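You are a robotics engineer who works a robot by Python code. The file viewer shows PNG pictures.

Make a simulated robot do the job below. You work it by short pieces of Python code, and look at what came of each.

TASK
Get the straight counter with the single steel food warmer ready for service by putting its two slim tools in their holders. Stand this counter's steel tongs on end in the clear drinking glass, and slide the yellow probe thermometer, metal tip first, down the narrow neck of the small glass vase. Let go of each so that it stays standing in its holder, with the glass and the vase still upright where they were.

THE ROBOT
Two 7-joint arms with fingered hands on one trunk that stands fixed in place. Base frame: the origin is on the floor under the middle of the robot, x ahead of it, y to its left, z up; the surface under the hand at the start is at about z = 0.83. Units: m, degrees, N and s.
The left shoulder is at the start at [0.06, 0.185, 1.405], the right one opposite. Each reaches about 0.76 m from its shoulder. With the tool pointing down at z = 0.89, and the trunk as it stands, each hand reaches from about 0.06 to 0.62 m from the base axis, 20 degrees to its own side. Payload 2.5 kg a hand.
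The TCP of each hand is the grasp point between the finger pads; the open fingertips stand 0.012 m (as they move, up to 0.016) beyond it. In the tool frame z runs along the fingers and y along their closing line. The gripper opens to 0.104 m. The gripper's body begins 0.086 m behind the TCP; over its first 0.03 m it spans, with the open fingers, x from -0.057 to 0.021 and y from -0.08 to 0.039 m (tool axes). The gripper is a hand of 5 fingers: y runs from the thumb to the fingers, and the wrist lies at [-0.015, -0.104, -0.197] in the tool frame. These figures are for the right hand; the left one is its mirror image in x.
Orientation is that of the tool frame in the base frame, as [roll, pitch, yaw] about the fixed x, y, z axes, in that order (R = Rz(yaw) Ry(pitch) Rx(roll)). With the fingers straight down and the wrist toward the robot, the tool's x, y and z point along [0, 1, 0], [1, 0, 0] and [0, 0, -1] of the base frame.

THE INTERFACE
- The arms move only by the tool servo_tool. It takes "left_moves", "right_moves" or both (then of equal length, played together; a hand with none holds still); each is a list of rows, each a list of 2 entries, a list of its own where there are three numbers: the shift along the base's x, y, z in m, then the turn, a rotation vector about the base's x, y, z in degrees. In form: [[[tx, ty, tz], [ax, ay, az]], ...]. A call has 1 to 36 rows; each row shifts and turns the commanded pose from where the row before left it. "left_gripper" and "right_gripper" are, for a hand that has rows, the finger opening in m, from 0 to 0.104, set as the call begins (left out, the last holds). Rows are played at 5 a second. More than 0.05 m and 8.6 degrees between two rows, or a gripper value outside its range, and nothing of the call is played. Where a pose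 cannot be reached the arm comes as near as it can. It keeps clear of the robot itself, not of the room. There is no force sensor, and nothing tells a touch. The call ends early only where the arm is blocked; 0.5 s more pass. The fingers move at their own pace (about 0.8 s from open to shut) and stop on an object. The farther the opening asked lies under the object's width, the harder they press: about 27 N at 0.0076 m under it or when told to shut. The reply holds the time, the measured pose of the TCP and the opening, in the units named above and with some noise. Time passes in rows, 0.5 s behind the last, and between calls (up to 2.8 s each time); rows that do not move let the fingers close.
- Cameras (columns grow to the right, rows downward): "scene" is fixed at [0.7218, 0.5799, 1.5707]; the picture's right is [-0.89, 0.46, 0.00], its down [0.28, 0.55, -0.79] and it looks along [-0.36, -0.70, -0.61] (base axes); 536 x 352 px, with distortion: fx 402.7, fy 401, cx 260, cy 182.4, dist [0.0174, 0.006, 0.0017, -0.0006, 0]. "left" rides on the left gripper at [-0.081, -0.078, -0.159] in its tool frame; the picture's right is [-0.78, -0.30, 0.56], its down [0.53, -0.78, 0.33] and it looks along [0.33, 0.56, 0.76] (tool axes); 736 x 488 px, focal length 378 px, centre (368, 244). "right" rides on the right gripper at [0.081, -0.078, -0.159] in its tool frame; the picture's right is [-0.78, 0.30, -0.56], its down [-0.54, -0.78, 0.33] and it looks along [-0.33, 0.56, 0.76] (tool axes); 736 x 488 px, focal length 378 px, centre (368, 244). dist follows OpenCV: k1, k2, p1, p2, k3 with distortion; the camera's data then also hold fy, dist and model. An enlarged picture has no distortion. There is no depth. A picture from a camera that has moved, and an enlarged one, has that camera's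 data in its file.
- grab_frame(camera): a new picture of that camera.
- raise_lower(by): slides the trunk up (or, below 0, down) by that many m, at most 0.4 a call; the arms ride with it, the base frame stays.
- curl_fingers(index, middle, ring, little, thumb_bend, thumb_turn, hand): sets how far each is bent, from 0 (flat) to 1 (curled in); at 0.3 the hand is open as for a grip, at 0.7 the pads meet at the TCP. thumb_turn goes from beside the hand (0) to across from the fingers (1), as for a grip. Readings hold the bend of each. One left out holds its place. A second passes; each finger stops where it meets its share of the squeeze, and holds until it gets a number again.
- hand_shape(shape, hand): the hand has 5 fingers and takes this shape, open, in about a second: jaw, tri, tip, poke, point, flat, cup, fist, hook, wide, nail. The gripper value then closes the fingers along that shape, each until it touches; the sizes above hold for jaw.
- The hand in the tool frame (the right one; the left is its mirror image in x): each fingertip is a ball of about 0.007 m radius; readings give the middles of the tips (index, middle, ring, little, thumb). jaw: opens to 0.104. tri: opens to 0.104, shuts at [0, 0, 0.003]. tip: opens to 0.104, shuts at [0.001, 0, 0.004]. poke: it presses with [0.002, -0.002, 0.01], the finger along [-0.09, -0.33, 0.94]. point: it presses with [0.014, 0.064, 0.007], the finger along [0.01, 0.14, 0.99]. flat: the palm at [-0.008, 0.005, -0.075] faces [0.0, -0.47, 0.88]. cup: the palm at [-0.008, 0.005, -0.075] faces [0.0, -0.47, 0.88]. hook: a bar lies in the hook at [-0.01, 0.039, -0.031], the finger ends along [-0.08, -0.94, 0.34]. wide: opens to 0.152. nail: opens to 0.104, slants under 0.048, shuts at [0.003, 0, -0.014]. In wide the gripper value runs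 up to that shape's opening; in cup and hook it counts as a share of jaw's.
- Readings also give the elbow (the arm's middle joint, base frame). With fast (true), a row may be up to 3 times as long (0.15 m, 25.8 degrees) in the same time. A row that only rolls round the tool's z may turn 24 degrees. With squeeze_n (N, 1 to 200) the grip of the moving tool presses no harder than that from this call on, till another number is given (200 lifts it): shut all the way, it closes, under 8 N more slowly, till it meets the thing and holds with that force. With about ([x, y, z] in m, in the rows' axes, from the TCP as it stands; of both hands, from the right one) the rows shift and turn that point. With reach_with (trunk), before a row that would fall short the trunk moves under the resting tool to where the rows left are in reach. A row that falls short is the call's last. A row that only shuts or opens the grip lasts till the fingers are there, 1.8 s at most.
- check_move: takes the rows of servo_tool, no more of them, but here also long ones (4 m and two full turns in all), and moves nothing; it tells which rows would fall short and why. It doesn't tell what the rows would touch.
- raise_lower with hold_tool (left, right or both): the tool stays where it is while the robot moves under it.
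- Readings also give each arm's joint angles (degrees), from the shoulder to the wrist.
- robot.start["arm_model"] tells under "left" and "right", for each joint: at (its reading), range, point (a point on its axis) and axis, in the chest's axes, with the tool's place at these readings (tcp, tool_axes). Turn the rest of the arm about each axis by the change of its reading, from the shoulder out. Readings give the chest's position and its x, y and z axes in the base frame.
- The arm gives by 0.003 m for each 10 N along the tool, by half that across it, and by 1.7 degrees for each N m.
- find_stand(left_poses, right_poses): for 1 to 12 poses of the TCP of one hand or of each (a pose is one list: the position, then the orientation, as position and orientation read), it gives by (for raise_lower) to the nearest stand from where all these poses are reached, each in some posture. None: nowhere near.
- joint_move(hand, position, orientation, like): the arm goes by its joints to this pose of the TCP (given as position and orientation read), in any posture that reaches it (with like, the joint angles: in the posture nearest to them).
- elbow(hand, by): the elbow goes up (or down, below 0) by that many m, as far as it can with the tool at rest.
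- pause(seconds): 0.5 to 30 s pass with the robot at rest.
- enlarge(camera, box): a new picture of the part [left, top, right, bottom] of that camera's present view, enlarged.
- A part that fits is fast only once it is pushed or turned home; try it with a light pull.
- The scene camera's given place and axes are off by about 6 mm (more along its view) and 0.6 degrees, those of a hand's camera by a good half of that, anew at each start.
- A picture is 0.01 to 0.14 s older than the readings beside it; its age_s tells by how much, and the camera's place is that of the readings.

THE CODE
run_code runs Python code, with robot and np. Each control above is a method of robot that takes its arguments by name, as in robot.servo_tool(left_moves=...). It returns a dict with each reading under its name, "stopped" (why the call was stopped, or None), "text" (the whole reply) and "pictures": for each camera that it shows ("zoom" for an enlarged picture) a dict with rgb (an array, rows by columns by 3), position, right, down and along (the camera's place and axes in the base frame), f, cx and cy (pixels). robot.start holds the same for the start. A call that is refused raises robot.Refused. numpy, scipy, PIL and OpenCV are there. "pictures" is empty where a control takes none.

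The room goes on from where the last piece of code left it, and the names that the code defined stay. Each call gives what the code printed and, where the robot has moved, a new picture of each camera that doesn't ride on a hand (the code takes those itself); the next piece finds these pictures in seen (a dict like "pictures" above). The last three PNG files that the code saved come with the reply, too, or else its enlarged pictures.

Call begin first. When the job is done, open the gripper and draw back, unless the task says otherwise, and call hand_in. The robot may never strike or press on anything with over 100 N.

Request:
begin()

```text
The code runs in /workdir/runs/start0.
time_s: 0.0
left_position: [0.5611, 0.313, 1.1442]
left_orientation: [-179.9, 0.0, 90.0]
left_gripper_width: 0.1037
left_shape: jaw
left_bend: [0.3, 0.3, 0.3, 0.3, 0.3, 0.97]
left_fingertips: [[-0.0063, 0.0581, 0.0034], [0.0107, 0.0591, 0.0038], [0.0279, 0.0596, 0.0001], [0.0431, 0.0559, -0.0196], [-0.0001, -0.0595, 0.002]]
left_joint angles: [37.9, 28.7, -3.2, 82.2, 29.0, -82.6, -1.0]
left_elbow: [0.2211, 0.3154, 1.2295]
right_position: [0.2396, -0.3547, 1.0696]
right_orientation: [-180.0, -0.1, 90.0]
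right_gripper_width: 0.1035
right_shape: jaw
right_bend: [0.3, 0.3, 0.3, 0.3, 0.3, 0.97]
right_fingertips: [[0.0059, 0.0576, 0.0024], [-0.0104, 0.0589, 0.0037], [-0.0277, 0.0594, -0.0003], [-0.0425, 0.0574, -0.019], [0.0002, -0.0586, 0.0018]]
right_joint angles: [-24.3, 123.2, -55.1, 134.2, 128.6, 38.7, -24.6]
right_elbow: [0.1275, -0.4182, 1.5229]
trunk travel left (down, up): [-0.8, 0.14]
chest position: [0.0, 0.0001, 1.4053]
chest axes: [[1.0, 0.0, 0.0], [0.0, 1.0, 0.0], [0.0, 0.0, 1.0]]
at 0 s; pictures: scene
```

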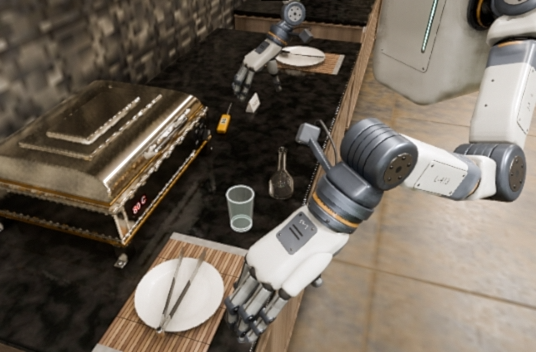

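```python
import numpy as np, cv2, json
from PIL import Image
print(robot.start.keys())
print(json.dumps(robot.start['arm_model'],default=str))
def save(p,name):
    Image.fromarray(p['rgb']).save(name)
L=robot.grab_frame(camera='left'); R=robot.grab_frame(camera='right')
print(L['text'])
for k,v in L['pictures']['left'].items():
    if k!='rgb': print(k,v)
save(L['pictures']['left'],'l.png'); save(R['pictures']['right'],'r.png')
z=robot.enlarge(camera='scene',box=[120,60,340,260])
save(z['pictures']['zoom'],'z.png')
for k,v in z['pictures']['zoom'].items():
    print(k,v if k!='rgb' else v.shape)
```

```text
dict_keys(['stopped', 'text', 'time_s', 'left_position', 'left_orientation', 'left_gripper_width', 'left_shape', 'left_bend', 'left_fingertips', 'left_joint angles', 'left_elbow', 'right_position', 'right_orientation', 'right_gripper_width', 'right_shape', 'right_bend', 'right_fingertips', 'right_joint angles', 'right_elbow', 'trunk travel left (down, up)', 'chest position', 'chest axes', 'pictures', 'arm_model'])
{"left": {"at": [37.88, 28.74, -3.19, 82.25, 29.01, -82.56, -0.95], "range": [[-66.0, 170.0], [-23.0, 147.0], [-147.0, 147.0], [2.0, 144.0], [-164.0, 164.0], [-115.0, 115.0], [-172.0, 172.0]], "point": [[0.06, 0.1262, 0.0], [0.06, 0.185, 0.0], [0.1036, 0.2239, -0.0561], [0.2214, 0.3138, -0.175], [0.3023, 0.3249, -0.1493], [0.4561, 0.3278, -0.0621], [0.4892, 0.3278, -0.106]], "axis": [[0.0, -1.0, 0.0], [0.7893, 0.0, 0.614], [-0.5384, -0.4808, 0.6921], [0.2509, -0.8754, -0.4131], [-0.8698, -0.0165, -0.4931], [0.0134, -0.9999, 0.01], [-0.6017, -0.0001, 0.7987]], "slides": [false, false, false, false, false, false, false], "tcp": [0.5605, 0.3128, -0.2594], "tool_axes": [[-0.0001, 1.0, 0.0001], [1.0, 0.0001, -0.0001], [-0.0001, 0.0001, -1.0]]}, "right": {"at":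 [-24.26, 123.24, -55.08, 134.2, 128.56, 38.71, -24.56], "range": [[-66.0, 170.0], [-23.0, 147.0], [-147.0, 147.0], [2.0, 144.0], [-164.0, 164.0], [-115.0, 115.0], [-172.0, 172.0]], "point": [[0.06, -0.1262, 0.0], [0.06, -0.185, 0.0], [0.0782, -0.2528, 0.0405], [0.1256, -0.4198, 0.1177], [0.1334, -0.4164, 0.0326], [0.1361, -0.3703, -0.1381], [0.1692, -0.3702, -0.182]], "axis": [[0.0, -1.0, 0.0], [-0.9117, 0.0, 0.4109], [0.2252, -0.8364, 0.4997], [0.9443, 0.3137, 0.0995], [0.015, 0.2609, -0.9653], [-0.3315, -0.9095, -0.2509], [0.6017, 0.001, -0.7987]], "slides": [false, false, false, false, false, false, false], "tcp": [0.2405, -0.355, -0.3353], "tool_axes": [[-0.0005, 1.0, 0.001], [1.0, 0.0005, -0.0001], [-0.0001, 0.001, -1.0]]}}
taken
position [0.4836 0.2325 1.3042]
right [-0.2949 -0.7757 -0.558 ]
down [-0.7772  0.5344 -0.3322]
along [ 0.5558  0.3357 -0.7605]
f 377.5
cx 368.0
cy 244.0
age_s 0.024
position [0.7218 0.5799 1.5707]
right [-0.8897  0.4566  0.    ]
down [ 0.2797  0.5451 -0.7903]
along [-0.3608 -0.7031 -0.6127]
f 704.3
cx 320.1
cy 214.8
age_s 0.03
rgb (351, 536, 3)
at 0 s; pictures: l.png, r.png, z.png
```

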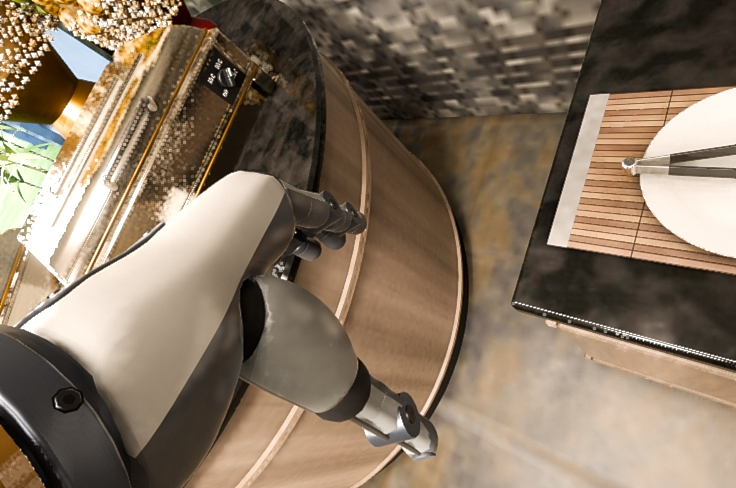

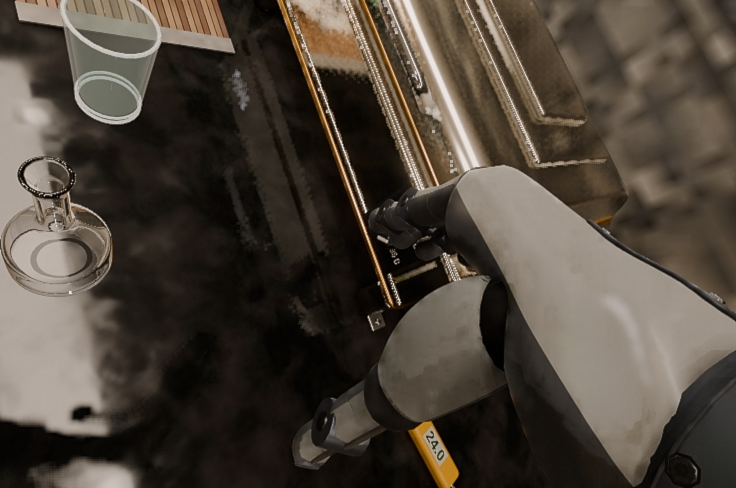

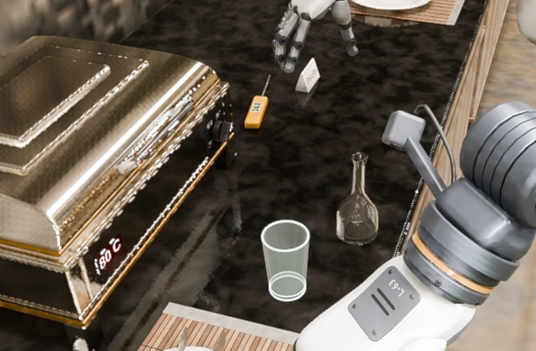

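```python
from scipy.spatial.transform import Rotation as Rot
def ray(p,u,v):
    if 'dist' in p and p.get('dist') is not None:
        K=np.array([[p['f'],0,p['cx']],[0,p.get('fy',p['f']),p['cy']],[0,0,1.]])
        x,y=cv2.undistortPoints(np.array([[[u,v]]],float),K,np.array(p['dist'],float)).ravel()
    else:
        x=(u-p['cx'])/p['f']; y=(v-p['cy'])/p.get('fy',p['f'])
    d=np.array(p['along'])+x*np.array(p['right'])+y*np.array(p['down'])
    return np.array(p['position'],float),d/np.linalg.norm(d)
def onz(p,u,v,z):
    o,d=ray(p,u,v); return o+d*(z-o[2])/d[2]
def proj(p,X):
    X=np.array(X,float)-np.array(p['position'])
    c=np.array([X@np.array(p['right']),X@np.array(p['down']),X@np.array(p['along'])])
    if 'dist' in p and p.get('dist') is not None:
        K=np.array([[p['f'],0,p['cx']],[0,p.get('fy',p['f']),p['cy']],[0,0,1.]])
        return cv2.projectPoints(c.reshape(1,3),np.zeros(3),np.zeros(3),K,np.array(p['dist'],float))[0].ravel()
    return np.array([p['cx']+p['f']*c[0]/c[2],p['cy']+p.get('fy',p['f'])*c[1]/c[2]])
def tri(obs):
    A=np.zeros((3,3));b=np.zeros(3);rs=[]
    for p,u,v in obs:
        o,d=ray(p,u,v);M=np.eye(3)-np.outer(d,d);A+=M;b+=M@o;rs.append((o,M))
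    X=np.linalg.solve(A,b)
    return X,[round(float(np.linalg.norm(M@(X-o))),4) for o,M in rs]
np.set_printoptions(precision=4,suppress=True,linewidth=150)
S0=robot.start['pictures']['scene']; L0=L['pictures']['left']; R0=R['pictures']['right']; Z0=z['pictures']['zoom']
print({k:v for k,v in S0.items() if k!='rgb'})
def zoom(cam,box,name=None,scale=1):
    p=robot.enlarge(camera=cam,box=box)['pictures']['zoom']
    if name:
        im=Image.fromarray(p['rgb'])
        if scale!=1: im=im.resize((int(im.width*scale),int(im.height*scale)),Image.LANCZOS)
        im.save(name)
    return p
Z1=zoom('scene',[110,235,260,345],'z1.png')
Z2=zoom('scene',[195,75,285,140],'z2.png')
Z3=zoom('scene',[200,135,330,240],'z3.png')
print('glass base',tri([(Z0,287,286),(R0,108,100)]))
print('glass top',tri([(Z0,285,235),(R0,110,20)]))
print('vase top',tri([(Z0,359,157),(R0,46,176)]))
print('thermo',tri([(Z0,258,107),(R0,435,446)]))
```

```text
{'position': array([0.7218, 0.5799, 1.5707]), 'right': array([-0.8897,  0.4566,  0.    ]), 'down': array([ 0.2797,  0.5451, -0.7903]), 'along': array([-0.3608, -0.7031, -0.6127]), 'f': 402.7, 'cx': 260.0, 'cy': 182.4, 'fy': 401.0, 'dist': array([ 0.0174,  0.006 ,  0.0017, -0.0006,  0.    ]), 'model': 'radial', 'age_s': 0.03}
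glass base (array([ 0.4128, -0.1224,  0.8407]), [0.004, 0.004])
glass top (array([ 0.4138, -0.1201,  0.9411]), [0.004, 0.004])
vase top (array([ 0.257 , -0.1891,  0.9858]), [0.0035, 0.0035])
thermo (array([ 0.2503, -0.6118,  0.8582]), [0.0038, 0.0038])
at 0 s; pictures: z1.png, z2.png, z3.png
```

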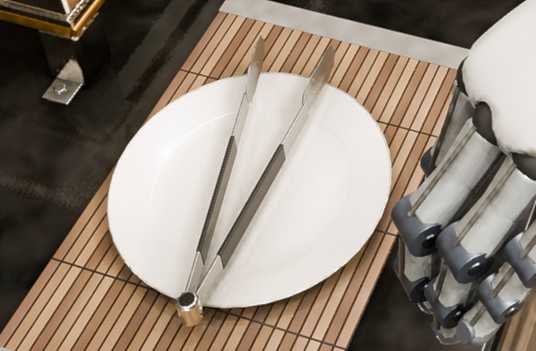

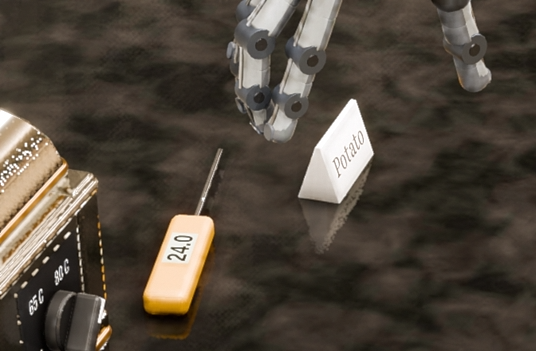

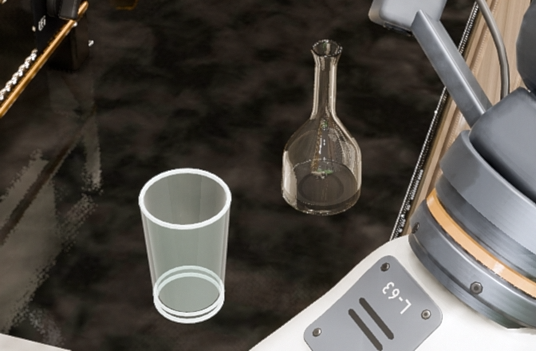

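```python
for n,p,u,v,zz in [('tongs hinge',Z1,188,302,0.865),('tongs tipA',Z1,260,40,0.86),('tongs tipB',Z1,331,50,0.86),('plate c',Z1,250,190,0.85),
 ('th end',Z2,167,303,0.84),('th neck',Z2,196,217,0.84),('th tip',Z2,221,149,0.84),('card',Z2,300,198,0.83),('card',Z2,340,203,0.83),('card',Z2,373,155,0.83),
 ('glass base',Z3,189,302,0.83),('vase base',Z3,321,190,0.83),
 ('edge1',S0,303,205,0.83),('edge2',S0,362,45,0.83),('edge3',S0,255,345,0.83),('warmer foot',S0,120,262,0.83),('warmer foot2',R0,376,320,0.83),('corner',L0,513,305,0.83),('edge',L0,735,370,0.83),('edge',L0,600,0,0.83),('hinge',L0,630,163,0.865)]:
    print(n,onz(p,u,v,zz))
print(tri([(Z1,188,300),(L0,629,162)]))
print(tri([(Z3,185,198),(R0,110,19)]), tri([(Z3,326,48),(R0,46,176)]))
```

```text
tongs hinge [0.6918 0.0968 0.865 ]
tongs tipA [ 0.5825 -0.0944  0.86  ]
tongs tipB [ 0.5389 -0.0608  0.86  ]
plate c [0.6304 0.0238 0.85  ]
th end [ 0.2778 -0.5863  0.84  ]
th neck [ 0.2137 -0.6862  0.84  ]
th tip [ 0.1553 -0.7743  0.84  ]
card [ 0.1284 -0.6955  0.83  ]
card [ 0.106  -0.6755  0.83  ]
card [ 0.0504 -0.7319  0.83  ]
glass base [ 0.4141 -0.1275  0.83  ]
vase base [ 0.2517 -0.2021  0.83  ]
edge1 [ 0.2259 -0.123   0.83  ]
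edge2 [-0.7536 -1.096   0.83  ]
edge3 [0.5333 0.1913 0.83  ]
warmer foot [ 0.7241 -0.1462  0.83  ]
warmer foot2 [ 0.3605 -0.4973  0.83  ]
corner [0.6297 0.2897 0.83  ]
edge [0.4869 0.152  0.83  ]
edge [ 0.9515 -0.0271  0.83  ]
hinge [0.6949 0.103  0.865 ]
(array([0.6913, 0.1057, 0.8778]), [0.0013, 0.0013])
(array([ 0.4142, -0.1193,  0.9411]), [0.0034, 0.0034]) (array([ 0.2566, -0.1891,  0.9862]), [0.0032, 0.0032])
at 0 s; pictures: none, as the robot has not moved
```

```python
last=dict(robot.start)
def upd(r):
    global last
    if 'left_position' in r: last=r
    if r.get('stopped'): print('STOPPED:',r['stopped'])
    return r
def pose(h):
    return np.array(last[h+'_position'],float),Rot.from_euler('xyz',last[h+'_orientation'],degrees=True)
def Rdown(yaw):  # yaw of tool y about base z; 0 = default
    return Rot.from_euler('xyz',[180,0,90+yaw],degrees=True)
def Raxes(x=None,y=None,z=None):
    if x is None: x=np.cross(y,z)
    if y is None: y=np.cross(z,x)
    if z is None: z=np.cross(x,y)
    return Rot.from_matrix(np.array([np.array(a,float)/np.linalg.norm(a) for a in (x,y,z)]).T)
def eul(R): return [float(a) for a in R.as_euler('xyz',degrees=True)]
def mkrows(p0,R0_,p1,R1,step=0.03,ast=6,ease=True):
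    dp=np.array(p1,float)-p0; rv=np.degrees((R1*R0_.inv()).as_rotvec())
    n=max(1,int(np.ceil(max(np.linalg.norm(dp)/step,np.linalg.norm(rv)/ast))))
    w=[1.0]*n
    if ease and n>=3: w=[0.35,0.65]+[1.0]*(n-2)+[0.65,0.35]
    w=np.array(w)/sum(w)
    return [[(dp*a).tolist(),(rv*a).tolist()] for a in w]
def play(h,rows,grip=None,**kw):
    r=None
    for i in range(0,len(rows),36):
        a={h+'_moves':rows[i:i+36]}
        if grip is not None: a[h+'_gripper']=grip
        r=upd(robot.servo_tool(**a,**kw))
        if r.get('stopped'): break
    return r
def go(h,p,R=None,step=0.03,ast=6,grip=None,quiet=False,**kw):
    p0,R0_=pose(h)
    if R is None: R=R0_
    r=play(h,mkrows(p0,R0_,p,R,step,ast),grip,**kw)
    p1,R1=pose(h)
    if not quiet: print(h,'at',p1,'err',np.round(p1-np.array(p),4),'ang',round(np.degrees((R*R1.inv()).magnitude()),2),'w',last[h+'_gripper_width'],'q',last[h+'_joint angles'],'elbow',last[h+'_elbow'],'chest',last['chest position'][2])
    return r
def chk(h,wps):
    p0,R0_=pose(h);rows=[]
    for p,R in wps:
        rows.append([(np.array(p,float)-p0).tolist(),np.degrees((R*R0_.inv()).as_rotvec()).tolist()]);p0,R0_=np.array(p,float),R
    r=robot.check_move(**{h+'_moves':rows}); print(r['text']); return r
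def grab(cam,name=None):
    p=robot.grab_frame(camera=cam)['pictures'][cam]
    if name: save(p,name)
    return p
chk('left',[([0.6,0.15,1.1],Rdown(-36)),([0.64,0.035,1.0],Rdown(-36)),([0.64,0.035,0.87],Rdown(-36))])
chk('right',[([0.25,-0.63,1.05],Rdown(-33)),([0.25,-0.63,0.845],Rdown(-33))])
for h in ('left','right'):
    print(robot.find_stand(**{h+'_poses':[[0.64,0.035,0.87]+eul(Rdown(-36))]})['text'])
```

```text
left hand would fall short: row 2, 3 (row 2: the arm is stretched; short by 0.033 m and 0.0 degrees; the last pose is in reach with the trunk moved by -0.2 m; with reach_with the robot looks for a place from which the rows are in reach)
left fingertips at the last pose, as now bent (base frame): [[0.683, -0.004, 0.868], [0.694, 0.009, 0.867], [0.704, 0.022, 0.871], [0.711, 0.036, 0.89], [0.592, 0.07, 0.869]]
right hand would fall short: row 2 (row 2: the arm is stretched; short by 0.027 m and 0.0 degrees; the last pose is in reach with the trunk moved by -0.1 m; with reach_with the robot looks for a place from which the rows are in reach)
right fingertips at the last pose, as now bent (base frame): [[0.303, -0.657, 0.842], [0.294, -0.672, 0.841], [0.285, -0.686, 0.845], [0.275, -0.697, 0.864], [0.201, -0.598, 0.843]]
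by: None
by: None
at 0 s; pictures: scene
```

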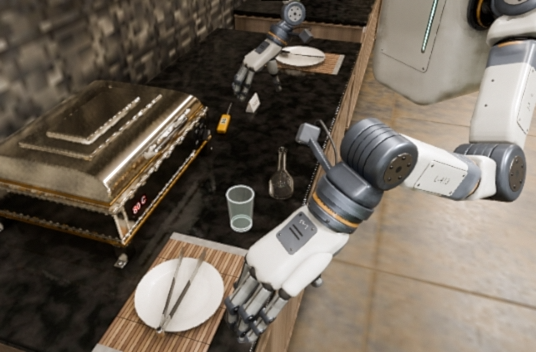

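```python
AM=robot.start['arm_model']
def fk(h,q,cz=1.4053,full=False):
    m=AM[h];T=np.eye(4);pts=[]
    for i in range(7):
        a=np.array(m['axis'][i]);a=a/np.linalg.norm(a);p=np.array(m['point'][i])
        pts.append(T[:3,:3]@p+T[:3,3]+[0,0,cz])
        Ri=Rot.from_rotvec(a*np.radians(q[i]-m['at'][i])).as_matrix()
        Ti=np.eye(4);Ti[:3,:3]=Ri;Ti[:3,3]=p-Ri@p;T=T@Ti
    P=T[:3,:3]@np.array(m['tcp'])+T[:3,3]+[0,0,cz]
    Rm=T[:3,:3]@np.array(m['tool_axes']).T
    return (P,Rm,np.array(pts)) if full else (P,Rm)
from scipy.optimize import least_squares
def ik(h,p,R,cz,q0=None,w=0.002):
    m=AM[h];rg=np.array(m['range']);q0=np.array(last[h+'_joint angles'] if q0 is None else q0,float)
    q0=np.clip(q0,rg[:,0]+1.01,rg[:,1]-1.01)
    def f(q):
        P,Rm=fk(h,q,cz)
        return np.r_[(P-p)*10,(Rot.from_matrix(Rm)*R.inv()).as_rotvec()*2,w*np.radians(q-q0)]
    s=least_squares(f,q0,bounds=(rg[:,0]+1,rg[:,1]-1),x_scale=50)
    return s.x,np.linalg.norm(s.fun[:3])/10,np.degrees(np.linalg.norm(s.fun[3:6])/2)
for cz in (1.405,1.3,1.25,1.2,1.15,1.1):
    for h in ('left','right'):
        q,e,a=ik(h,np.array([0.64,0.035,0.87]),Rdown(-36),cz)
        print(cz,h,np.round(q),round(e,4),round(a,2),fk(h,q,cz,True)[2][3])
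    q,e,a=ik('right',np.array([0.25,-0.63,0.845]),Rdown(-33),cz)
    print(cz,'th',np.round(q),round(e,4),round(a,2),fk('right',q,cz,True)[2][3])
Z4=zoom('scene',[240,10,370,90],'z4.png')
Z5=zoom('right',[0,0,250,310],'z5.png')
```

```text
1.405 left [ 50.  -6. -29.   9.  54. -19. -50.] 0.0633 8.55 [0.2758 0.1462 1.2462]
1.405 right [ 48. -20. -25.   9. 141.  37. -87.] 0.086 13.7 [ 0.2598 -0.0854  1.2519]
1.405 th [  9.  47. -12.   9. 135. -25. -81.] 0.0123 2.19 [ 0.1082 -0.3805  1.224 ]
1.3 left [ 61.  -6. -38.   9.  57. -32. -40.] 0.0191 3.88 [0.301  0.1463 1.1831]
1.3 right [ 58. -22. -39.  10. 163.  50. -94.] 0.0435 9.55 [ 0.2775 -0.0723  1.1847]
1.3 th [ 14.  83. -82.  57.  55.  13.  66.] 0.0 0.0 [ 0.0748 -0.4508  1.2507]
1.25 left [ 66.  -7. -20.   9.  39. -41. -39.] 0.0062 1.45 [0.3112 0.1462 1.157 ]
1.25 right [  61.  -22.  -34.   15.  163.   58. -100.] 0.0304 7.77 [ 0.2837 -0.0735  1.146 ]
1.25 th [-65. 106. -26.  68.  92.  26.  52.] 0.0 0.0 [ 0.1267 -0.4471  1.2614]
1.2 left [ 64.  -6. -14.  23.  28. -54. -32.] 0.0 0.0 [0.3095 0.1532 1.0999]
1.2 right [  64.  -22.  -31.   20.  163.   66. -105.] 0.0224 6.34 [ 0.2889 -0.0744  1.1068]
1.2 th [-48. 115. -48.  77.  94.  30.  56.] 0.0 0.0 [ 0.1423 -0.4368  1.2559]
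1.15 left [ 64.  -4. -16.  36.  28. -65. -26.] 0.0 0.0 [0.3097 0.1614 1.0481]
1.15 right [  67.  -22.  -28.   26.  163.   74. -109.] 0.0185 5.51 [ 0.2935 -0.0752  1.0681]
1.15 th [-44. 124. -59.  82.  94.  36.  63.] 0.0 0.0 [ 0.1628 -0.418   1.2417]
1.1 left [ 67.  -3. -17.  40.  29. -72. -22.] 0.0 0.0 [0.3155 0.1645 1.0129]
1.1 right [ 86. -22. -90.  13.  51. -72.  78.] 0.0125 3.73 [ 0.3021 -0.0653  1.0816]
1.1 th [ 26. 118. -78.  86. 154. -15. -33.] 0.0 0.0 [ 0.015  -0.4323  1.2005]
at 0 s; pictures: z4.png, z5.png
```

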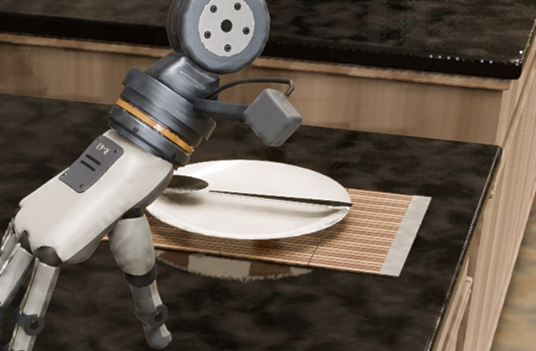

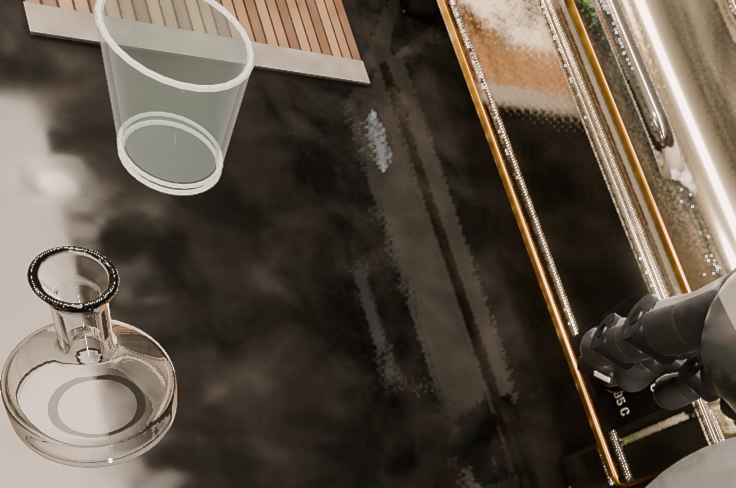

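```python
go('left',[0.58,0.09,1.12],Rdown(-36))
go('right',[0.23,-0.6,1.06],Rdown(-33))
L1=grab('left','l.png');R1=grab('right','r.png')
```

```text
left at [0.5817 0.0878 1.1206] err [ 0.0017 -0.0022  0.0006] ang 0.3 w 0.1037 q [46.6, 11.7, -22.6, 71.9, 36.7, -76.4, -16.6] elbow [0.2618, 0.2335, 1.235] chest 1.4063
right at [ 0.2302 -0.6021  1.0588] err [ 0.0002 -0.0021 -0.0012] ang 0.32 w 0.1035 q [-11.4, 111.8, -68.6, 88.4, 94.3, 19.6, 38.6] elbow [0.0844, -0.4414, 1.4863] chest 1.4063
at 5 s; pictures: scene, l.png, r.png
```

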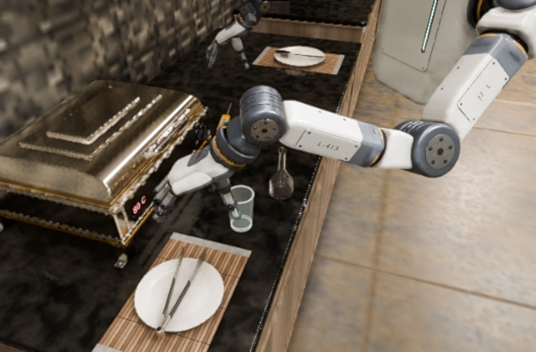

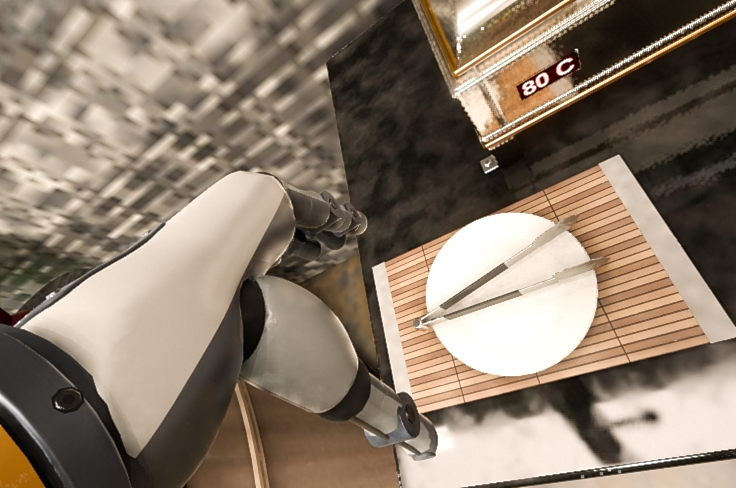

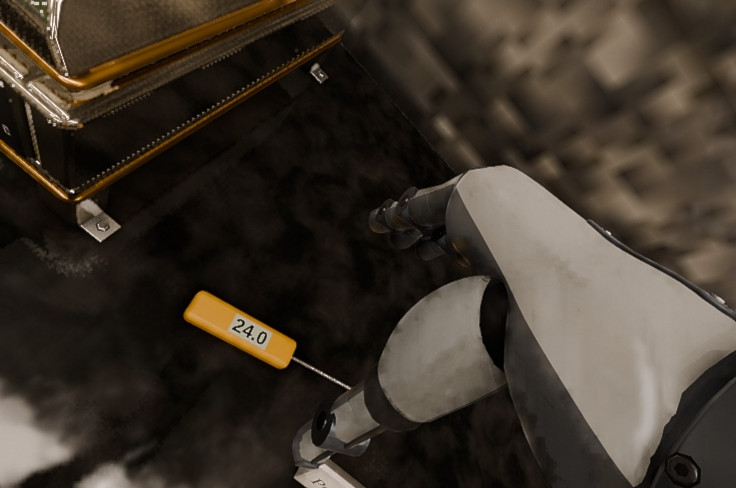

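```python
ZL1=zoom('left',[400,190,625,350],'z1.png')
ZR1=zoom('right',[170,270,380,410],'z2.png')
for p in (ZL1,ZR1): print({k:v for k,v in p.items() if k!='rgb'})
```

```text
{'position': array([0.469 , 0.0701, 1.28  ]), 'right': array([-0.6898, -0.458 , -0.5606]), 'down': array([-0.317 ,  0.8873, -0.335 ]), 'along': array([ 0.6509, -0.0534, -0.7573]), 'f': 1151.3, 'cx': -72.7, 'cy': 164.7, 'age_s': 0.049}
{'position': array([ 0.2091, -0.492 ,  1.2179]), 'right': array([-0.1737, -0.8129,  0.5559]), 'down': array([-0.9418, -0.0279, -0.335 ]), 'along': array([ 0.2878, -0.5817, -0.7608]), 'f': 1315.8, 'cx': 692.2, 'cy': -90.6, 'age_s': 0.025}
at 5 s; pictures: z1.png, z2.png
```

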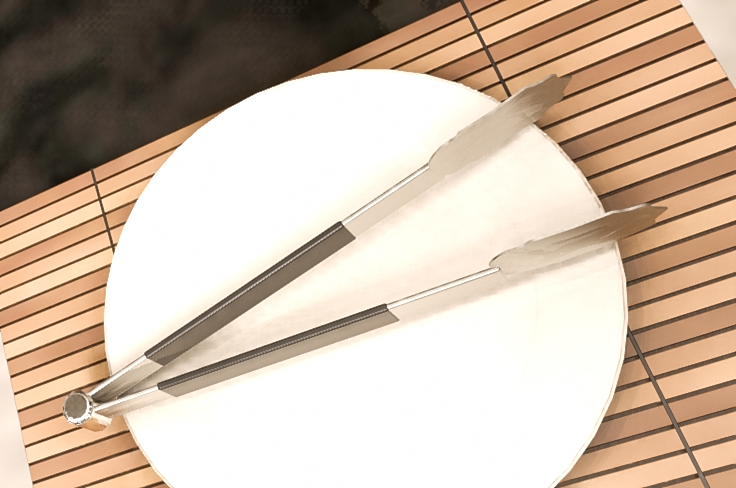

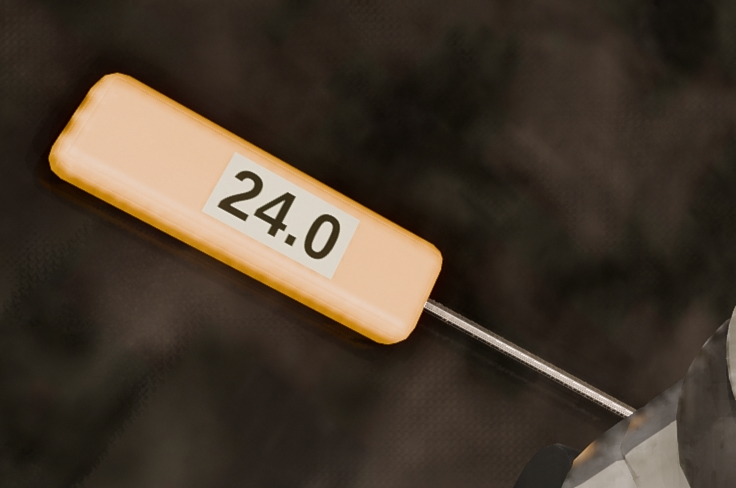

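```python
r=upd(robot.raise_lower(by=-0.15,hold_tool='both'));print(r['text'])
go('left',[0.66,0.075,1.02],Rdown(-36))
L2=grab('left','l.png')
```

```text
time_s: 6.6
left_position: [0.5802, 0.0889, 1.1224]
left_orientation: [179.7, -0.1, 54.1]
left_gripper_width: 0.1037
left_shape: jaw
left_bend: [0.3, 0.3, 0.3, 0.3, 0.3, 0.97]
left_fingertips: [[-0.0063, 0.0581, 0.0034], [0.0107, 0.0591, 0.0038], [0.0279, 0.0596, 0.0001], [0.0431, 0.0559, -0.0196], [-0.0001, -0.0595, 0.002]]
left_joint angles: [53.1, 12.8, -23.0, 75.1, 39.1, -84.3, -12.6]
left_elbow: [0.2832, 0.2353, 1.201]
right_position: [0.2309, -0.601, 1.0605]
right_orientation: [179.8, 0.0, 57.3]
right_gripper_width: 0.1035
right_shape: jaw
right_bend: [0.3, 0.3, 0.3, 0.3, 0.3, 0.97]
right_fingertips: [[0.0059, 0.0576, 0.0024], [-0.0104, 0.0589, 0.0037], [-0.0277, 0.0594, -0.0003], [-0.0425, 0.0574, -0.019], [0.0002, -0.0586, 0.0018]]
right_joint angles: [-14.3, 124.3, -70.6, 94.5, 86.9, 24.3, 52.4]
right_elbow: [0.0986, -0.4176, 1.4768]
right hand out of reach, approached as far as the arm can: row 1
trunk travel left (down, up): [-0.739, 0.201]
chest position: [0.0002, -0.0007, 1.3452]
chest axes: [[1.0, 0.0, 0.0001], [0.0, 1.0, -0.0001], [-0.0001, 0.0001, 1.0]]
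left at [0.6516 0.0759 1.0296] err [-0.0084  0.0009  0.0096] ang 0.22 w 0.1036 q [71.8, -1.4, -24.8, 11.8, 45.6, -51.7, -38.6] elbow [0.3231, 0.1737, 1.2773] chest 1.345
at 8 s; pictures: scene, l.png
```

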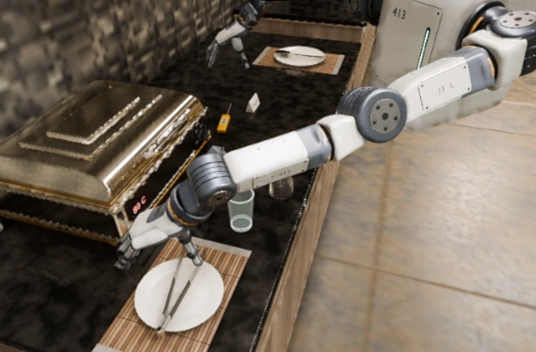

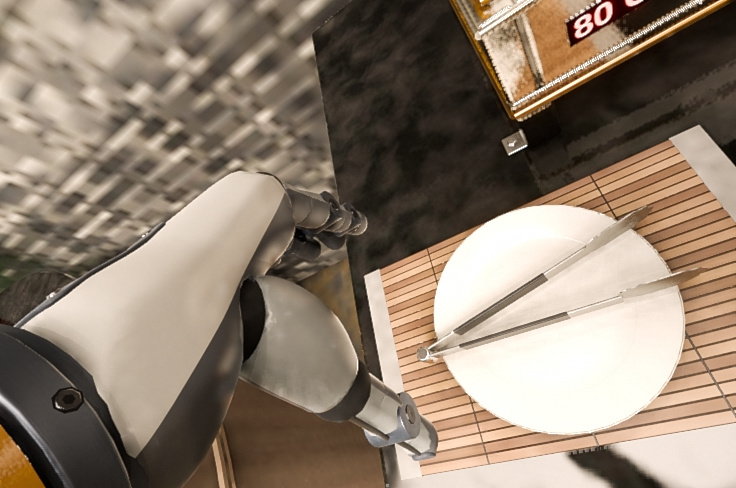

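```python
ZL2=zoom('left',[405,185,720,395],'z1.png')
r=upd(robot.elbow(hand='right',by=-0.2));print(r['text'])
```

```text
time_s: 10.0
left_position: [0.6518, 0.0767, 1.0285]
left_orientation: [-179.8, 0.2, 54.2]
left_gripper_width: 0.1036
left_shape: jaw
left_bend: [0.3, 0.3, 0.3, 0.3, 0.3, 0.97]
left_fingertips: [[-0.0063, 0.0581, 0.0034], [0.0107, 0.0591, 0.0038], [0.0279, 0.0596, 0.0001], [0.0431, 0.0559, -0.0196], [-0.0001, -0.0595, 0.002]]
left_joint angles: [72.6, -1.2, -29.9, 10.8, 50.7, -51.1, -38.6]
left_elbow: [0.321, 0.1692, 1.2822]
right_position: [0.2313, -0.6011, 1.0602]
right_orientation: [179.8, 0.1, 57.4]
right_gripper_width: 0.1035
right_shape: jaw
right_bend: [0.3, 0.3, 0.3, 0.3, 0.3, 0.97]
right_fingertips: [[0.0059, 0.0576, 0.0024], [-0.0104, 0.0589, 0.0037], [-0.0277, 0.0594, -0.0003], [-0.0425, 0.0574, -0.019], [0.0002, -0.0586, 0.0018]]
right_joint angles: [-65.1, 138.5, -67.0, 94.6, 113.7, 60.6, 62.2]
right_elbow: [0.2368, -0.3783, 1.4201]
right hand out of reach, approached as far as the arm can: row 1
trunk travel left (down, up): [-0.739, 0.201]
chest position: [0.0005, -0.0005, 1.343]
chest axes: [[1.0, 0.0, -0.0003], [0.0, 1.0, 0.0001], [0.0003, -0.0001, 1.0]]
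at 10 s; pictures: scene, z1.png
```

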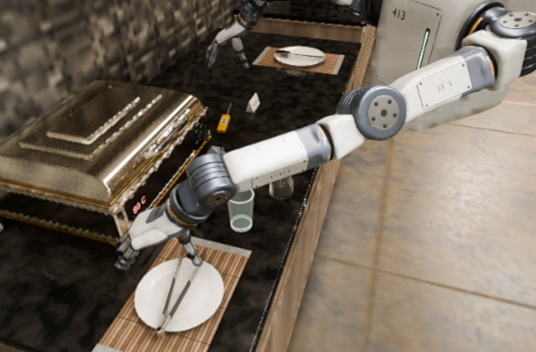

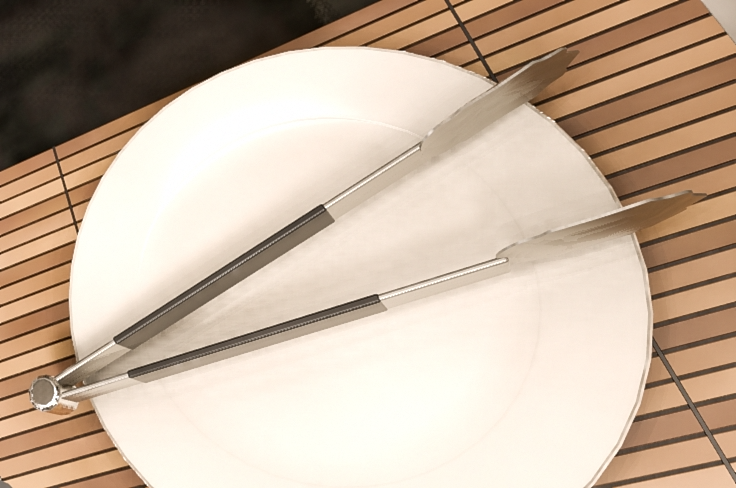

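```python
T={'hinge':[(ZL1,77,407),(ZL2,44,392),(L0,629,162),(Z1,188,300)],
'gA0':[(ZL1,146,355),(ZL2,114,339)],'gA1':[(ZL1,340,222),(ZL2,323,205)],
'gB0':[(ZL1,158,386),(ZL2,129,373)],'gB1':[(ZL1,387,305),(ZL2,379,296)],
'bA':[(ZL1,429,165),(ZL2,420,146)],'bB':[(ZL1,498,268),(ZL2,507,260)],
'tA':[(ZL1,571,76),(ZL2,578,51)],'tB':[(ZL1,667,208),(ZL2,706,195)],
'gA1low':[(ZL1,355,238),(ZL2,334,221)],'gB1low':[(ZL1,399,320),(ZL2,386,309)],
'foot':[(L1,489,164),(L2,514,144)],'matc':[(L1,617,155),(L2,699,125)],'matc2':[(L1,373,267),(L2,364,275)]}
for k,v in T.items(): print(k,tri(v))
rng=np.random.default_rng(0)
def sols(h,p,R,cz,n=25):
    rg=np.array(AM[h]['range']);out=[]
    for i in range(n):
        q,e,a=ik(h,np.array(p),R,cz,rng.uniform(rg[:,0],rg[:,1]),w=0.0005)
        if e<0.001 and a<0.3: out.append(q)
    out.sort(key=lambda q:q[0])
    for q in out: print(np.round(q),fk(h,q,cz,True)[2][3])
    return out
print('hover');_=sols('right',[0.231,-0.601,1.06],Rdown(-33),1.343,14)
print('hover low');_=sols('right',[0.231,-0.601,0.96],Rdown(-33),1.2,14)
```

```text
hinge (array([0.6922, 0.1033, 0.8741]), [0.0003, 0.0015, 0.0023, 0.0013])
gA0 (array([0.6876, 0.0728, 0.8498]), [0.0003, 0.0003])
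gA1 (array([ 0.6318, -0.0033,  0.871 ]), [0.0006, 0.0006])
gB0 (array([0.6731, 0.0812, 0.8576]), [0.0005, 0.0005])
gB1 (array([0.6049, 0.0179, 0.8676]), [0.0005, 0.0005])
bA (array([ 0.6122, -0.0336,  0.8708]), [0.0005, 0.0005])
bB (array([ 0.5769, -0.0074,  0.8705]), [0.0003, 0.0003])
tA (array([ 0.5833, -0.0792,  0.8682]), [0.0004, 0.0004])
tB (array([ 0.5406, -0.0451,  0.8673]), [0.0005, 0.0005])
gA1low (array([ 0.6314, -0.0028,  0.8522]), [0.0005, 0.0005])
gB1low (array([0.605 , 0.0189, 0.8489]), [0.0005, 0.0005])
foot (array([ 0.7223, -0.1278,  0.8387]), [0.0001, 0.0001])
matc (array([ 0.5816, -0.1647,  0.8447]), [0.0003, 0.0003])
matc2 (array([0.8392, 0.0668, 0.8146]), [0.001, 0.001])
hover
[ -34.   42.   67.   95. -124.   73.  171.] [-0.0388 -0.3781  1.1811]
[ -18.  126.  -69.   95.  -91.  -27. -127.] [ 0.1113 -0.4156  1.4752]
[ -12.   35.   71.   95. -139.   88.  158.] [ 0.0229 -0.3552  1.1357]
[  5. 121. -76.  95.  69.  13.  61.] [ 0.054  -0.4254  1.4673]
[  8.  30.  77.  95.  24. -98. -37.] [ 0.0964 -0.3371  1.1221]
[  16.   29.   80.   95. -163.  100.  136.] [ 0.1256 -0.332   1.1253]
[  19.  120.  -81.   95. -144.   -7.  -92.] [ 0.0249 -0.4286  1.4557]
[  75.  121. -103.   95.  -90.   27. -171.] [-0.0601 -0.4261  1.3705]
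[  85.  123. -106.   95.   86.  -33.    8.] [-0.069  -0.4229  1.3486]
[ 127.   45.  114.   95.  -73.  -51. -122.] [ 0.2057 -0.3894  1.4444]
[169.  56. 109.  95.  84.  22.  54.] [ 0.0922 -0.4194  1.4746]
[ 169.   56.  109.   95.  -96.  -22. -126.] [ 0.0922 -0.4193  1.4746]
hover low
[-28.  44.  72.  97.  54. -84. -10.] [-0.0206 -0.3856  1.0371]
[ -26.   43.   72.   97. -127.   85.  170.] [-0.0159 -0.3842  1.0331]
[-17.  41.  72.  97.  47. -91. -15.] [ 0.0101 -0.377   1.0158]
[  17.  127.  -78.   97. -163.  -10.  -70.] [ 0.022  -0.4121  1.3423]
[  50.   30.   87.   97.  -17. -107.  -71.] [ 0.2331 -0.3366  1.0574]
[107.  34. 103.  97. 116.  74.  72.] [ 0.2641 -0.3533  1.2574]
[137.  41. 107.  97.  98.  49.  64.] [ 0.1946 -0.3765  1.336 ]
[140.  42. 108.  97.  97.  47.  63.] [ 0.1873 -0.3784  1.3402]
[ 151.  136. -108.   97. -125.   83.  171.] [-0.0233 -0.3865  1.0395]
[157.  46. 108.  97.  86.  34.  63.] [ 0.1351 -0.3911  1.3586]
at 10 s; pictures: none, as the robot has not moved
```

```python
go('left',[0.56,0.13,1.1],Rdown(-36))
r=upd(robot.raise_lower(by=0.18));print(last['chest position'],pose('left')[0],pose('right')[0])
cz=last['chest position'][2]
Rhs=Raxes(x=[0,0,1],z=[0,1,0])
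print('place poses')
for c in (1.3,1.4,1.5):
    for zt in (1.17,1.06):
        q,e,a=ik('right',np.array([0.257,-0.189,zt]),Rhs,c,[-10,40,20,100,0,0,0]);print(c,zt,np.round(q),round(e,4),fk('right',q,c,True)[2][3])
print('grasp')
for c in (1.2,1.25,1.3,1.35):
    for zt in (0.95,0.845):
        q,e,a=ik('right',np.array([0.25,-0.63,zt]),Rdown(-33),c,[10,60,40,70,30,-60,-30]);print(c,zt,np.round(q),round(e,4),fk('right',q,c,True)[2][3])
```

```text
left at [0.5608 0.13   1.1003] err [0.0008 0.     0.0003] ang 0.3 w 0.1036 q [48.2, 22.5, -25.2, 81.4, 46.9, -81.8, -12.8] elbow [0.2598, 0.2816, 1.1866] chest 1.3433
[0.0009, -0.0007, 1.5237] [0.5606 0.1305 1.2774] [ 0.2301 -0.602   1.2388]
place poses
1.3 1.17 [-65.  44.  43. 129. -24.  51. 168.] 0.0 [-0.1026 -0.381   1.2082]
1.3 1.06 [-33.  12.  37. 110. 119. -81.  -2.] 0.0 [-0.0707 -0.2545  1.0733]
1.4 1.17 [-34.  13.  37. 112. 119. -81.  -1.] 0.0 [-0.073  -0.2571  1.1755]
1.4 1.06 [-23.   7.  36.  85. 109. -92. -19.] 0.0 [-0.0292 -0.2305  1.1485]
1.5 1.17 [-24.   8.  36.  88. 111. -91. -18.] 0.0 [-0.0349 -0.2326  1.251 ]
1.5 1.06 [ -8.  37. -34.  44.  -9.  80. 117.] 0.0 [ 0.0456 -0.3395  1.2782]
grasp
1.2 0.95 [ -4.  43.  69.  86.  39. -91. -23.] 0.0 [ 0.0543 -0.3837  1.0162]
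1.2 0.845 [ -9.  36.  64.  77.  41. -72. -28.] 0.0 [ 0.036  -0.3585  0.9936]
1.25 0.95 [ -7.  39.  67.  83.  40. -82. -25.] 0.0 [ 0.043  -0.3696  1.0528]
1.25 0.845 [ -9.  35.  60.  68.  43. -62. -32.] 0.0 [ 0.0365 -0.3531  1.0391]
1.3 0.95 [ -9.  36.  64.  77.  41. -73. -28.] 0.0 [ 0.0363 -0.3593  1.0942]
1.3 0.845 [ -7.  35.  57.  57.  46. -53. -39.] 0.0 [ 0.0465 -0.3527  1.0879]
1.35 0.95 [ -9.  35.  61.  69.  43. -63. -32.] 0.0 [ 0.0361 -0.3534  1.1394]
1.35 0.845 [  0.  37.  56.  38.  51. -44. -52.] 0.0 [ 0.0721 -0.3601  1.1439]
at 15 s; pictures: scene
```

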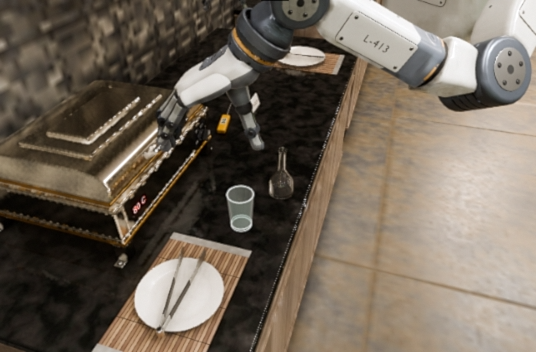

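```python
CAM={'right':dict(p=np.array([0.081,-0.078,-0.159]),R=np.array([[-0.78,0.30,-0.56],[-0.54,-0.78,0.33],[-0.33,0.56,0.76]])),
     'left':dict(p=np.array([-0.081,-0.078,-0.159]),R=np.array([[-0.78,-0.30,0.56],[0.53,-0.78,0.33],[0.33,0.56,0.76]]))}
def vcam(h,p,R):
    c=CAM[h];M=R.as_matrix()
    return dict(position=np.array(p)+M@c['p'],right=M@c['R'][0],down=M@c['R'][1],along=M@c['R'][2],f=377.5,cx=368,cy=244)
G=np.array([0.414,-0.121,0.941]);V=np.array([0.257,-0.189,0.986])
for yaw in (0,15,30,45):
  for pit in (20,35):
    Rr=Rot.from_euler('z',yaw,degrees=True)*Rot.from_euler('y',-pit,degrees=True)*Rdown(0)
    p=np.array([0.36,-0.36,1.08])
    c=vcam('right',p,Rr)
    q,e,a=ik('right',p,Rr,1.17,[10,40,30,110,30,-80,-30])
    print(yaw,pit,np.round(proj(c,G)),np.round(proj(c,G-[0,0,.11])),np.round(proj(c,V)),np.round(q),round(e,4),fk('right',q,1.17,True)[2][3])
```

```text
0 20 [-82. 166.] [-83. 266.] [-381.  468.] [  17.   37.   48.  135.   58. -112.    0.] 0.0 [ 0.1337 -0.3594  0.9765]
0 35 [-155.  210.] [-193.  341.] [-628.  546.] [  8.  24.  59. 141.  61. -97. -10.] 0.0 [ 0.1036 -0.3125  0.9352]
15 20 [ 35. 147.] [ 14. 234.] [-243.  301.] [  16.   40.   51.  125.   72. -109.  -11.] 0.0 [ 0.1249 -0.372   0.9853]
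15 35 [-16. 196.] [-61. 302.] [-364.  329.] [ 10.  29.  61. 129.  76. -99. -20.] 0.0 [ 0.1076 -0.3314  0.9473]
30 20 [126. 149.] [ 95. 224.] [-111.  209.] [  18.   43.   49.  114.   83. -111.  -22.] 0.0 [ 0.1303 -0.3818  0.9979]
30 35 [ 83. 201.] [ 36. 289.] [-177.  236.] [  14.   34.   59.  115.   87. -105.  -30.] 0.0 [ 0.1224 -0.349   0.9639]
45 20 [198. 162.] [161. 227.] [  1. 165.] [  23.   47.   44.  102.   91. -114.  -34.] 0.0 [ 0.1401 -0.3921  1.0152]
45 35 [159. 215.] [112. 290.] [-43. 200.] [  21.   38.   54.  101.   95. -113.  -39.] 0.0 [ 0.1429 -0.3641  0.9847]
at 15 s; pictures: none, as the robot has not moved
```

```python
def fkR(h,q,cz):
    P,Rm,pts=fk(h,q,cz,True);return P,Rot.from_matrix(Rm),pts
def obs_pose(h,cz,target,pix,ptcp,q0,wq=0.25):
    rg=np.array(AM[h]['range']);q0=np.array(q0,float)
    def f(q):
        P,R,pts=fkR(h,q,cz);c=vcam(h,P,R)
        o,d=ray(c,*pix);t=target-o;t/=np.linalg.norm(t)
        return np.r_[(d-t)*5,(P-ptcp)*10,wq*np.radians(q-q0)]
    s=least_squares(f,q0,bounds=(rg[:,0]+15,rg[:,1]-15),x_scale=50)
    P,R,pts=fkR(h,s.x,cz);c=vcam(h,P,R)
    print(np.round(s.x),'tcp',P,'eul',np.round(eul(R)),'cam',c['position'],'elbow',pts[3],'wrist',pts[5],'pix',np.round(proj(c,target)))
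    return s.x,P,R
for pt in ([0.33,-0.36,1.05],[0.3,-0.4,1.05],[0.36,-0.38,1.1]):
    qq,P,Rr=obs_pose('right',1.17,G+[0,0,0.03],(230,180),np.array(pt),[10,45,20,110,60,-40,0])
    print(Rr.as_matrix().T, np.round(proj(vcam('right',P,Rr),G-[0,0,.11])),np.round(proj(vcam('right',P,Rr),G+[0,0,.14])))
```

```text
[  -4.   57.   47.   96.  108. -100.  -10.] tcp [ 0.3318 -0.3558  1.0496] eul [168. -33. 118.] cam [ 0.2388 -0.4126  1.2111] elbow [ 0.064  -0.4201  1.0359] wrist [ 0.2546 -0.5151  1.1863] pix [227. 176.]
[[-0.391   0.746   0.5391]
 [ 0.9181  0.3575  0.1713]
 [-0.0649  0.5619 -0.8247]] [245. 266.] [203.  64.]
[ -18.   58.   58.   89.  116. -100.  -19.] tcp [ 0.3025 -0.3933  1.0489] eul [163. -36. 119.] cam [ 0.2012 -0.4607  1.201 ] elbow [ 0.0309 -0.4238  1.0458] wrist [ 0.2155 -0.5612  1.1683] pix [225. 176.]
[[-0.3958  0.7094  0.5831]
 [ 0.9182  0.316   0.2388]
 [-0.0149  0.63   -0.7765]] [245. 265.] [203.  74.]
[  12.   72.   28.   85.  114. -100.  -24.] tcp [ 0.3569 -0.3731  1.0984] eul [168. -21. 129.] cam [ 0.2545 -0.4223  1.2566] elbow [ 0.0926 -0.445   1.1022] wrist [ 0.2917 -0.5222  1.2519] pix [225. 175.]
[[-0.5887  0.7254  0.3567]
 [ 0.8067  0.5555  0.2017]
 [-0.0518  0.4065 -0.9122]] [222. 256.] [228.  79.]
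at 15 s; pictures: none, as the robot has not moved
```

```python
qq,P,Rr=obs_pose('right',1.17,G+[0,0,0.03],(230,180),np.array([0.32,-0.37,1.05]),[10,45,20,110,60,-40,0])
cz=last['chest position'][2]
try:
    r=upd(robot.joint_move(hand='right',position=(P+[0,0,cz-1.17]).tolist(),orientation=eul(Rr),like=qq.tolist()));print(r['text'])
except robot.Refused as e: print('refused',e)
```

```text
[  -8.   57.   51.   95.  110. -100.  -12.] tcp [ 0.3222 -0.3654  1.0494] eul [167. -34. 117.] cam [ 0.2274 -0.4252  1.2087] elbow [ 0.0529 -0.4203  1.0364] wrist [ 0.2417 -0.5272  1.1811] pix [226. 176.]
time_s: 18.6
left_position: [0.5596, 0.1305, 1.2793]
left_orientation: [-179.9, 0.0, 53.7]
left_gripper_width: 0.1036
left_shape: jaw
left_bend: [0.3, 0.3, 0.3, 0.3, 0.3, 0.97]
left_fingertips: [[-0.0063, 0.0581, 0.0034], [0.0107, 0.0591, 0.0038], [0.0279, 0.0596, 0.0001], [0.0431, 0.0559, -0.0196], [-0.0001, -0.0595, 0.002]]
left_joint angles: [48.1, 22.3, -24.8, 81.3, 46.7, -82.1, -13.0]
left_elbow: [0.2613, 0.2801, 1.3691]
right_position: [0.3223, -0.3655, 1.4027]
right_orientation: [167.2, -33.7, 117.2]
right_gripper_width: 0.104
right_shape: jaw
right_bend: [0.3, 0.3, 0.3, 0.3, 0.3, 0.97]
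right_fingertips: [[0.0059, 0.0576, 0.0024], [-0.0104, 0.0589, 0.0037], [-0.0277, 0.0594, -0.0003], [-0.0425, 0.0574, -0.019], [0.0002, -0.0586, 0.0018]]
right_joint angles: [-20.0, 61.7, 53.7, 95.2, 116.1, -92.9, -14.5]
right_elbow: [0.034, -0.4306, 1.4131]
trunk travel left (down, up): [-0.919, 0.021]
chest position: [-0.0009, -0.0006, 1.5239]
chest axes: [[1.0, 0.0, 0.0], [0.0, 1.0, 0.0], [0.0, 0.0, 1.0]]
at 19 s; pictures: scene
```

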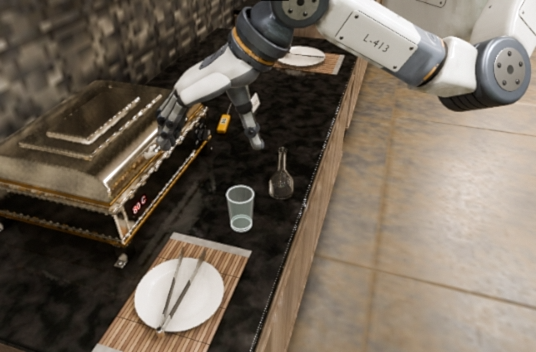

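```python
r=upd(robot.raise_lower(by=-0.2));print(last['chest position'],pose('left')[0],pose('right')[0])
R2=grab('right','r.png')
go('left',[0.57,0.0,1.08],Rdown(-50))
L3=grab('left','l.png')
```

```text
[-0.0005, 0.0, 1.3251] [0.5605 0.1296 1.0814] [ 0.322  -0.3647  1.2039]
left at [0.5689 0.     1.0802] err [-0.0011  0.      0.0002] ang 0.44 w 0.1036 q [56.7, 5.8, -33.4, 66.0, 45.2, -78.0, -18.9] elbow [0.2943, 0.2011, 1.1925] chest 1.3251
at 24 s; pictures: scene, r.png, l.png
```

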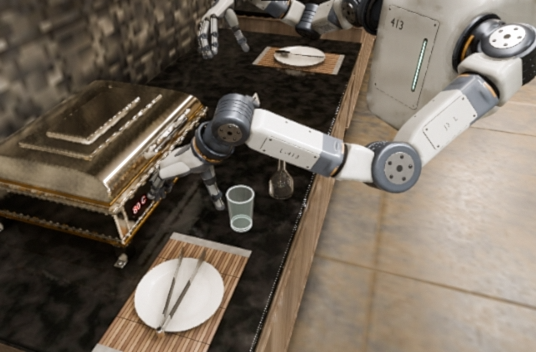

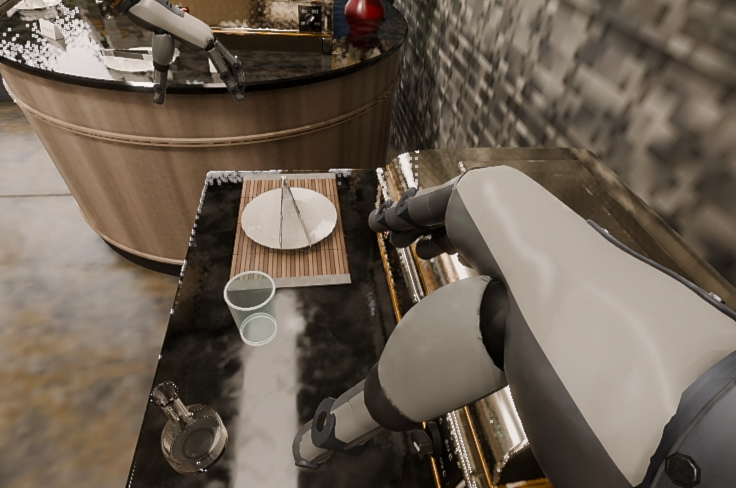

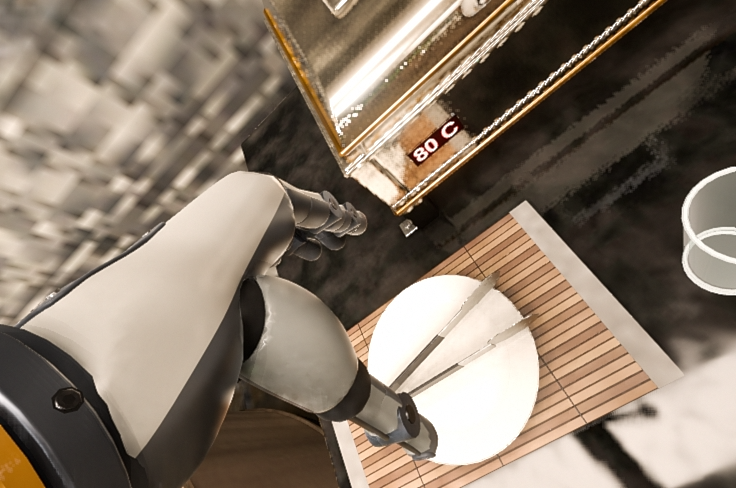

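```python
ZL3=zoom('left',[360,255,570,410],'z1.png')
go('left',[0.62,0.05,1.03],Rdown(-37))
r=upd(robot.raise_lower(by=-0.15,hold_tool='left'));print(last['chest position'],pose('left')[0],pose('right')[0],last['left_joint angles'])
go('left',[0.665,0.07,0.95],Rdown(-37))
L4=grab('left','l.png');R3=grab('right','r.png')
```

```text
left at [0.6205 0.0516 1.0282] err [ 0.0005  0.0016 -0.0018] ang 0.59 w 0.1036 q [57.7, 5.9, -31.0, 49.0, 41.6, -64.7, -19.9] elbow [0.2994, 0.2026, 1.1938] chest 1.3251
[0.0008, 0.0009, 1.1744] [0.6204 0.0511 1.0287] [ 0.3231 -0.3653  1.0538] [73.1, 6.2, -29.4, 53.5, 43.9, -82.8, -13.4]
left at [0.6635 0.0705 0.9486] err [-0.0015  0.0005 -0.0014] ang 0.25 w 0.1036 q [84.2, -3.0, -25.7, 6.4, 46.4, -59.0, -37.1] elbow [0.3271, 0.1599, 1.1648] chest 1.1736
at 30 s; pictures: scene, z1.png, l.png, r.png
```

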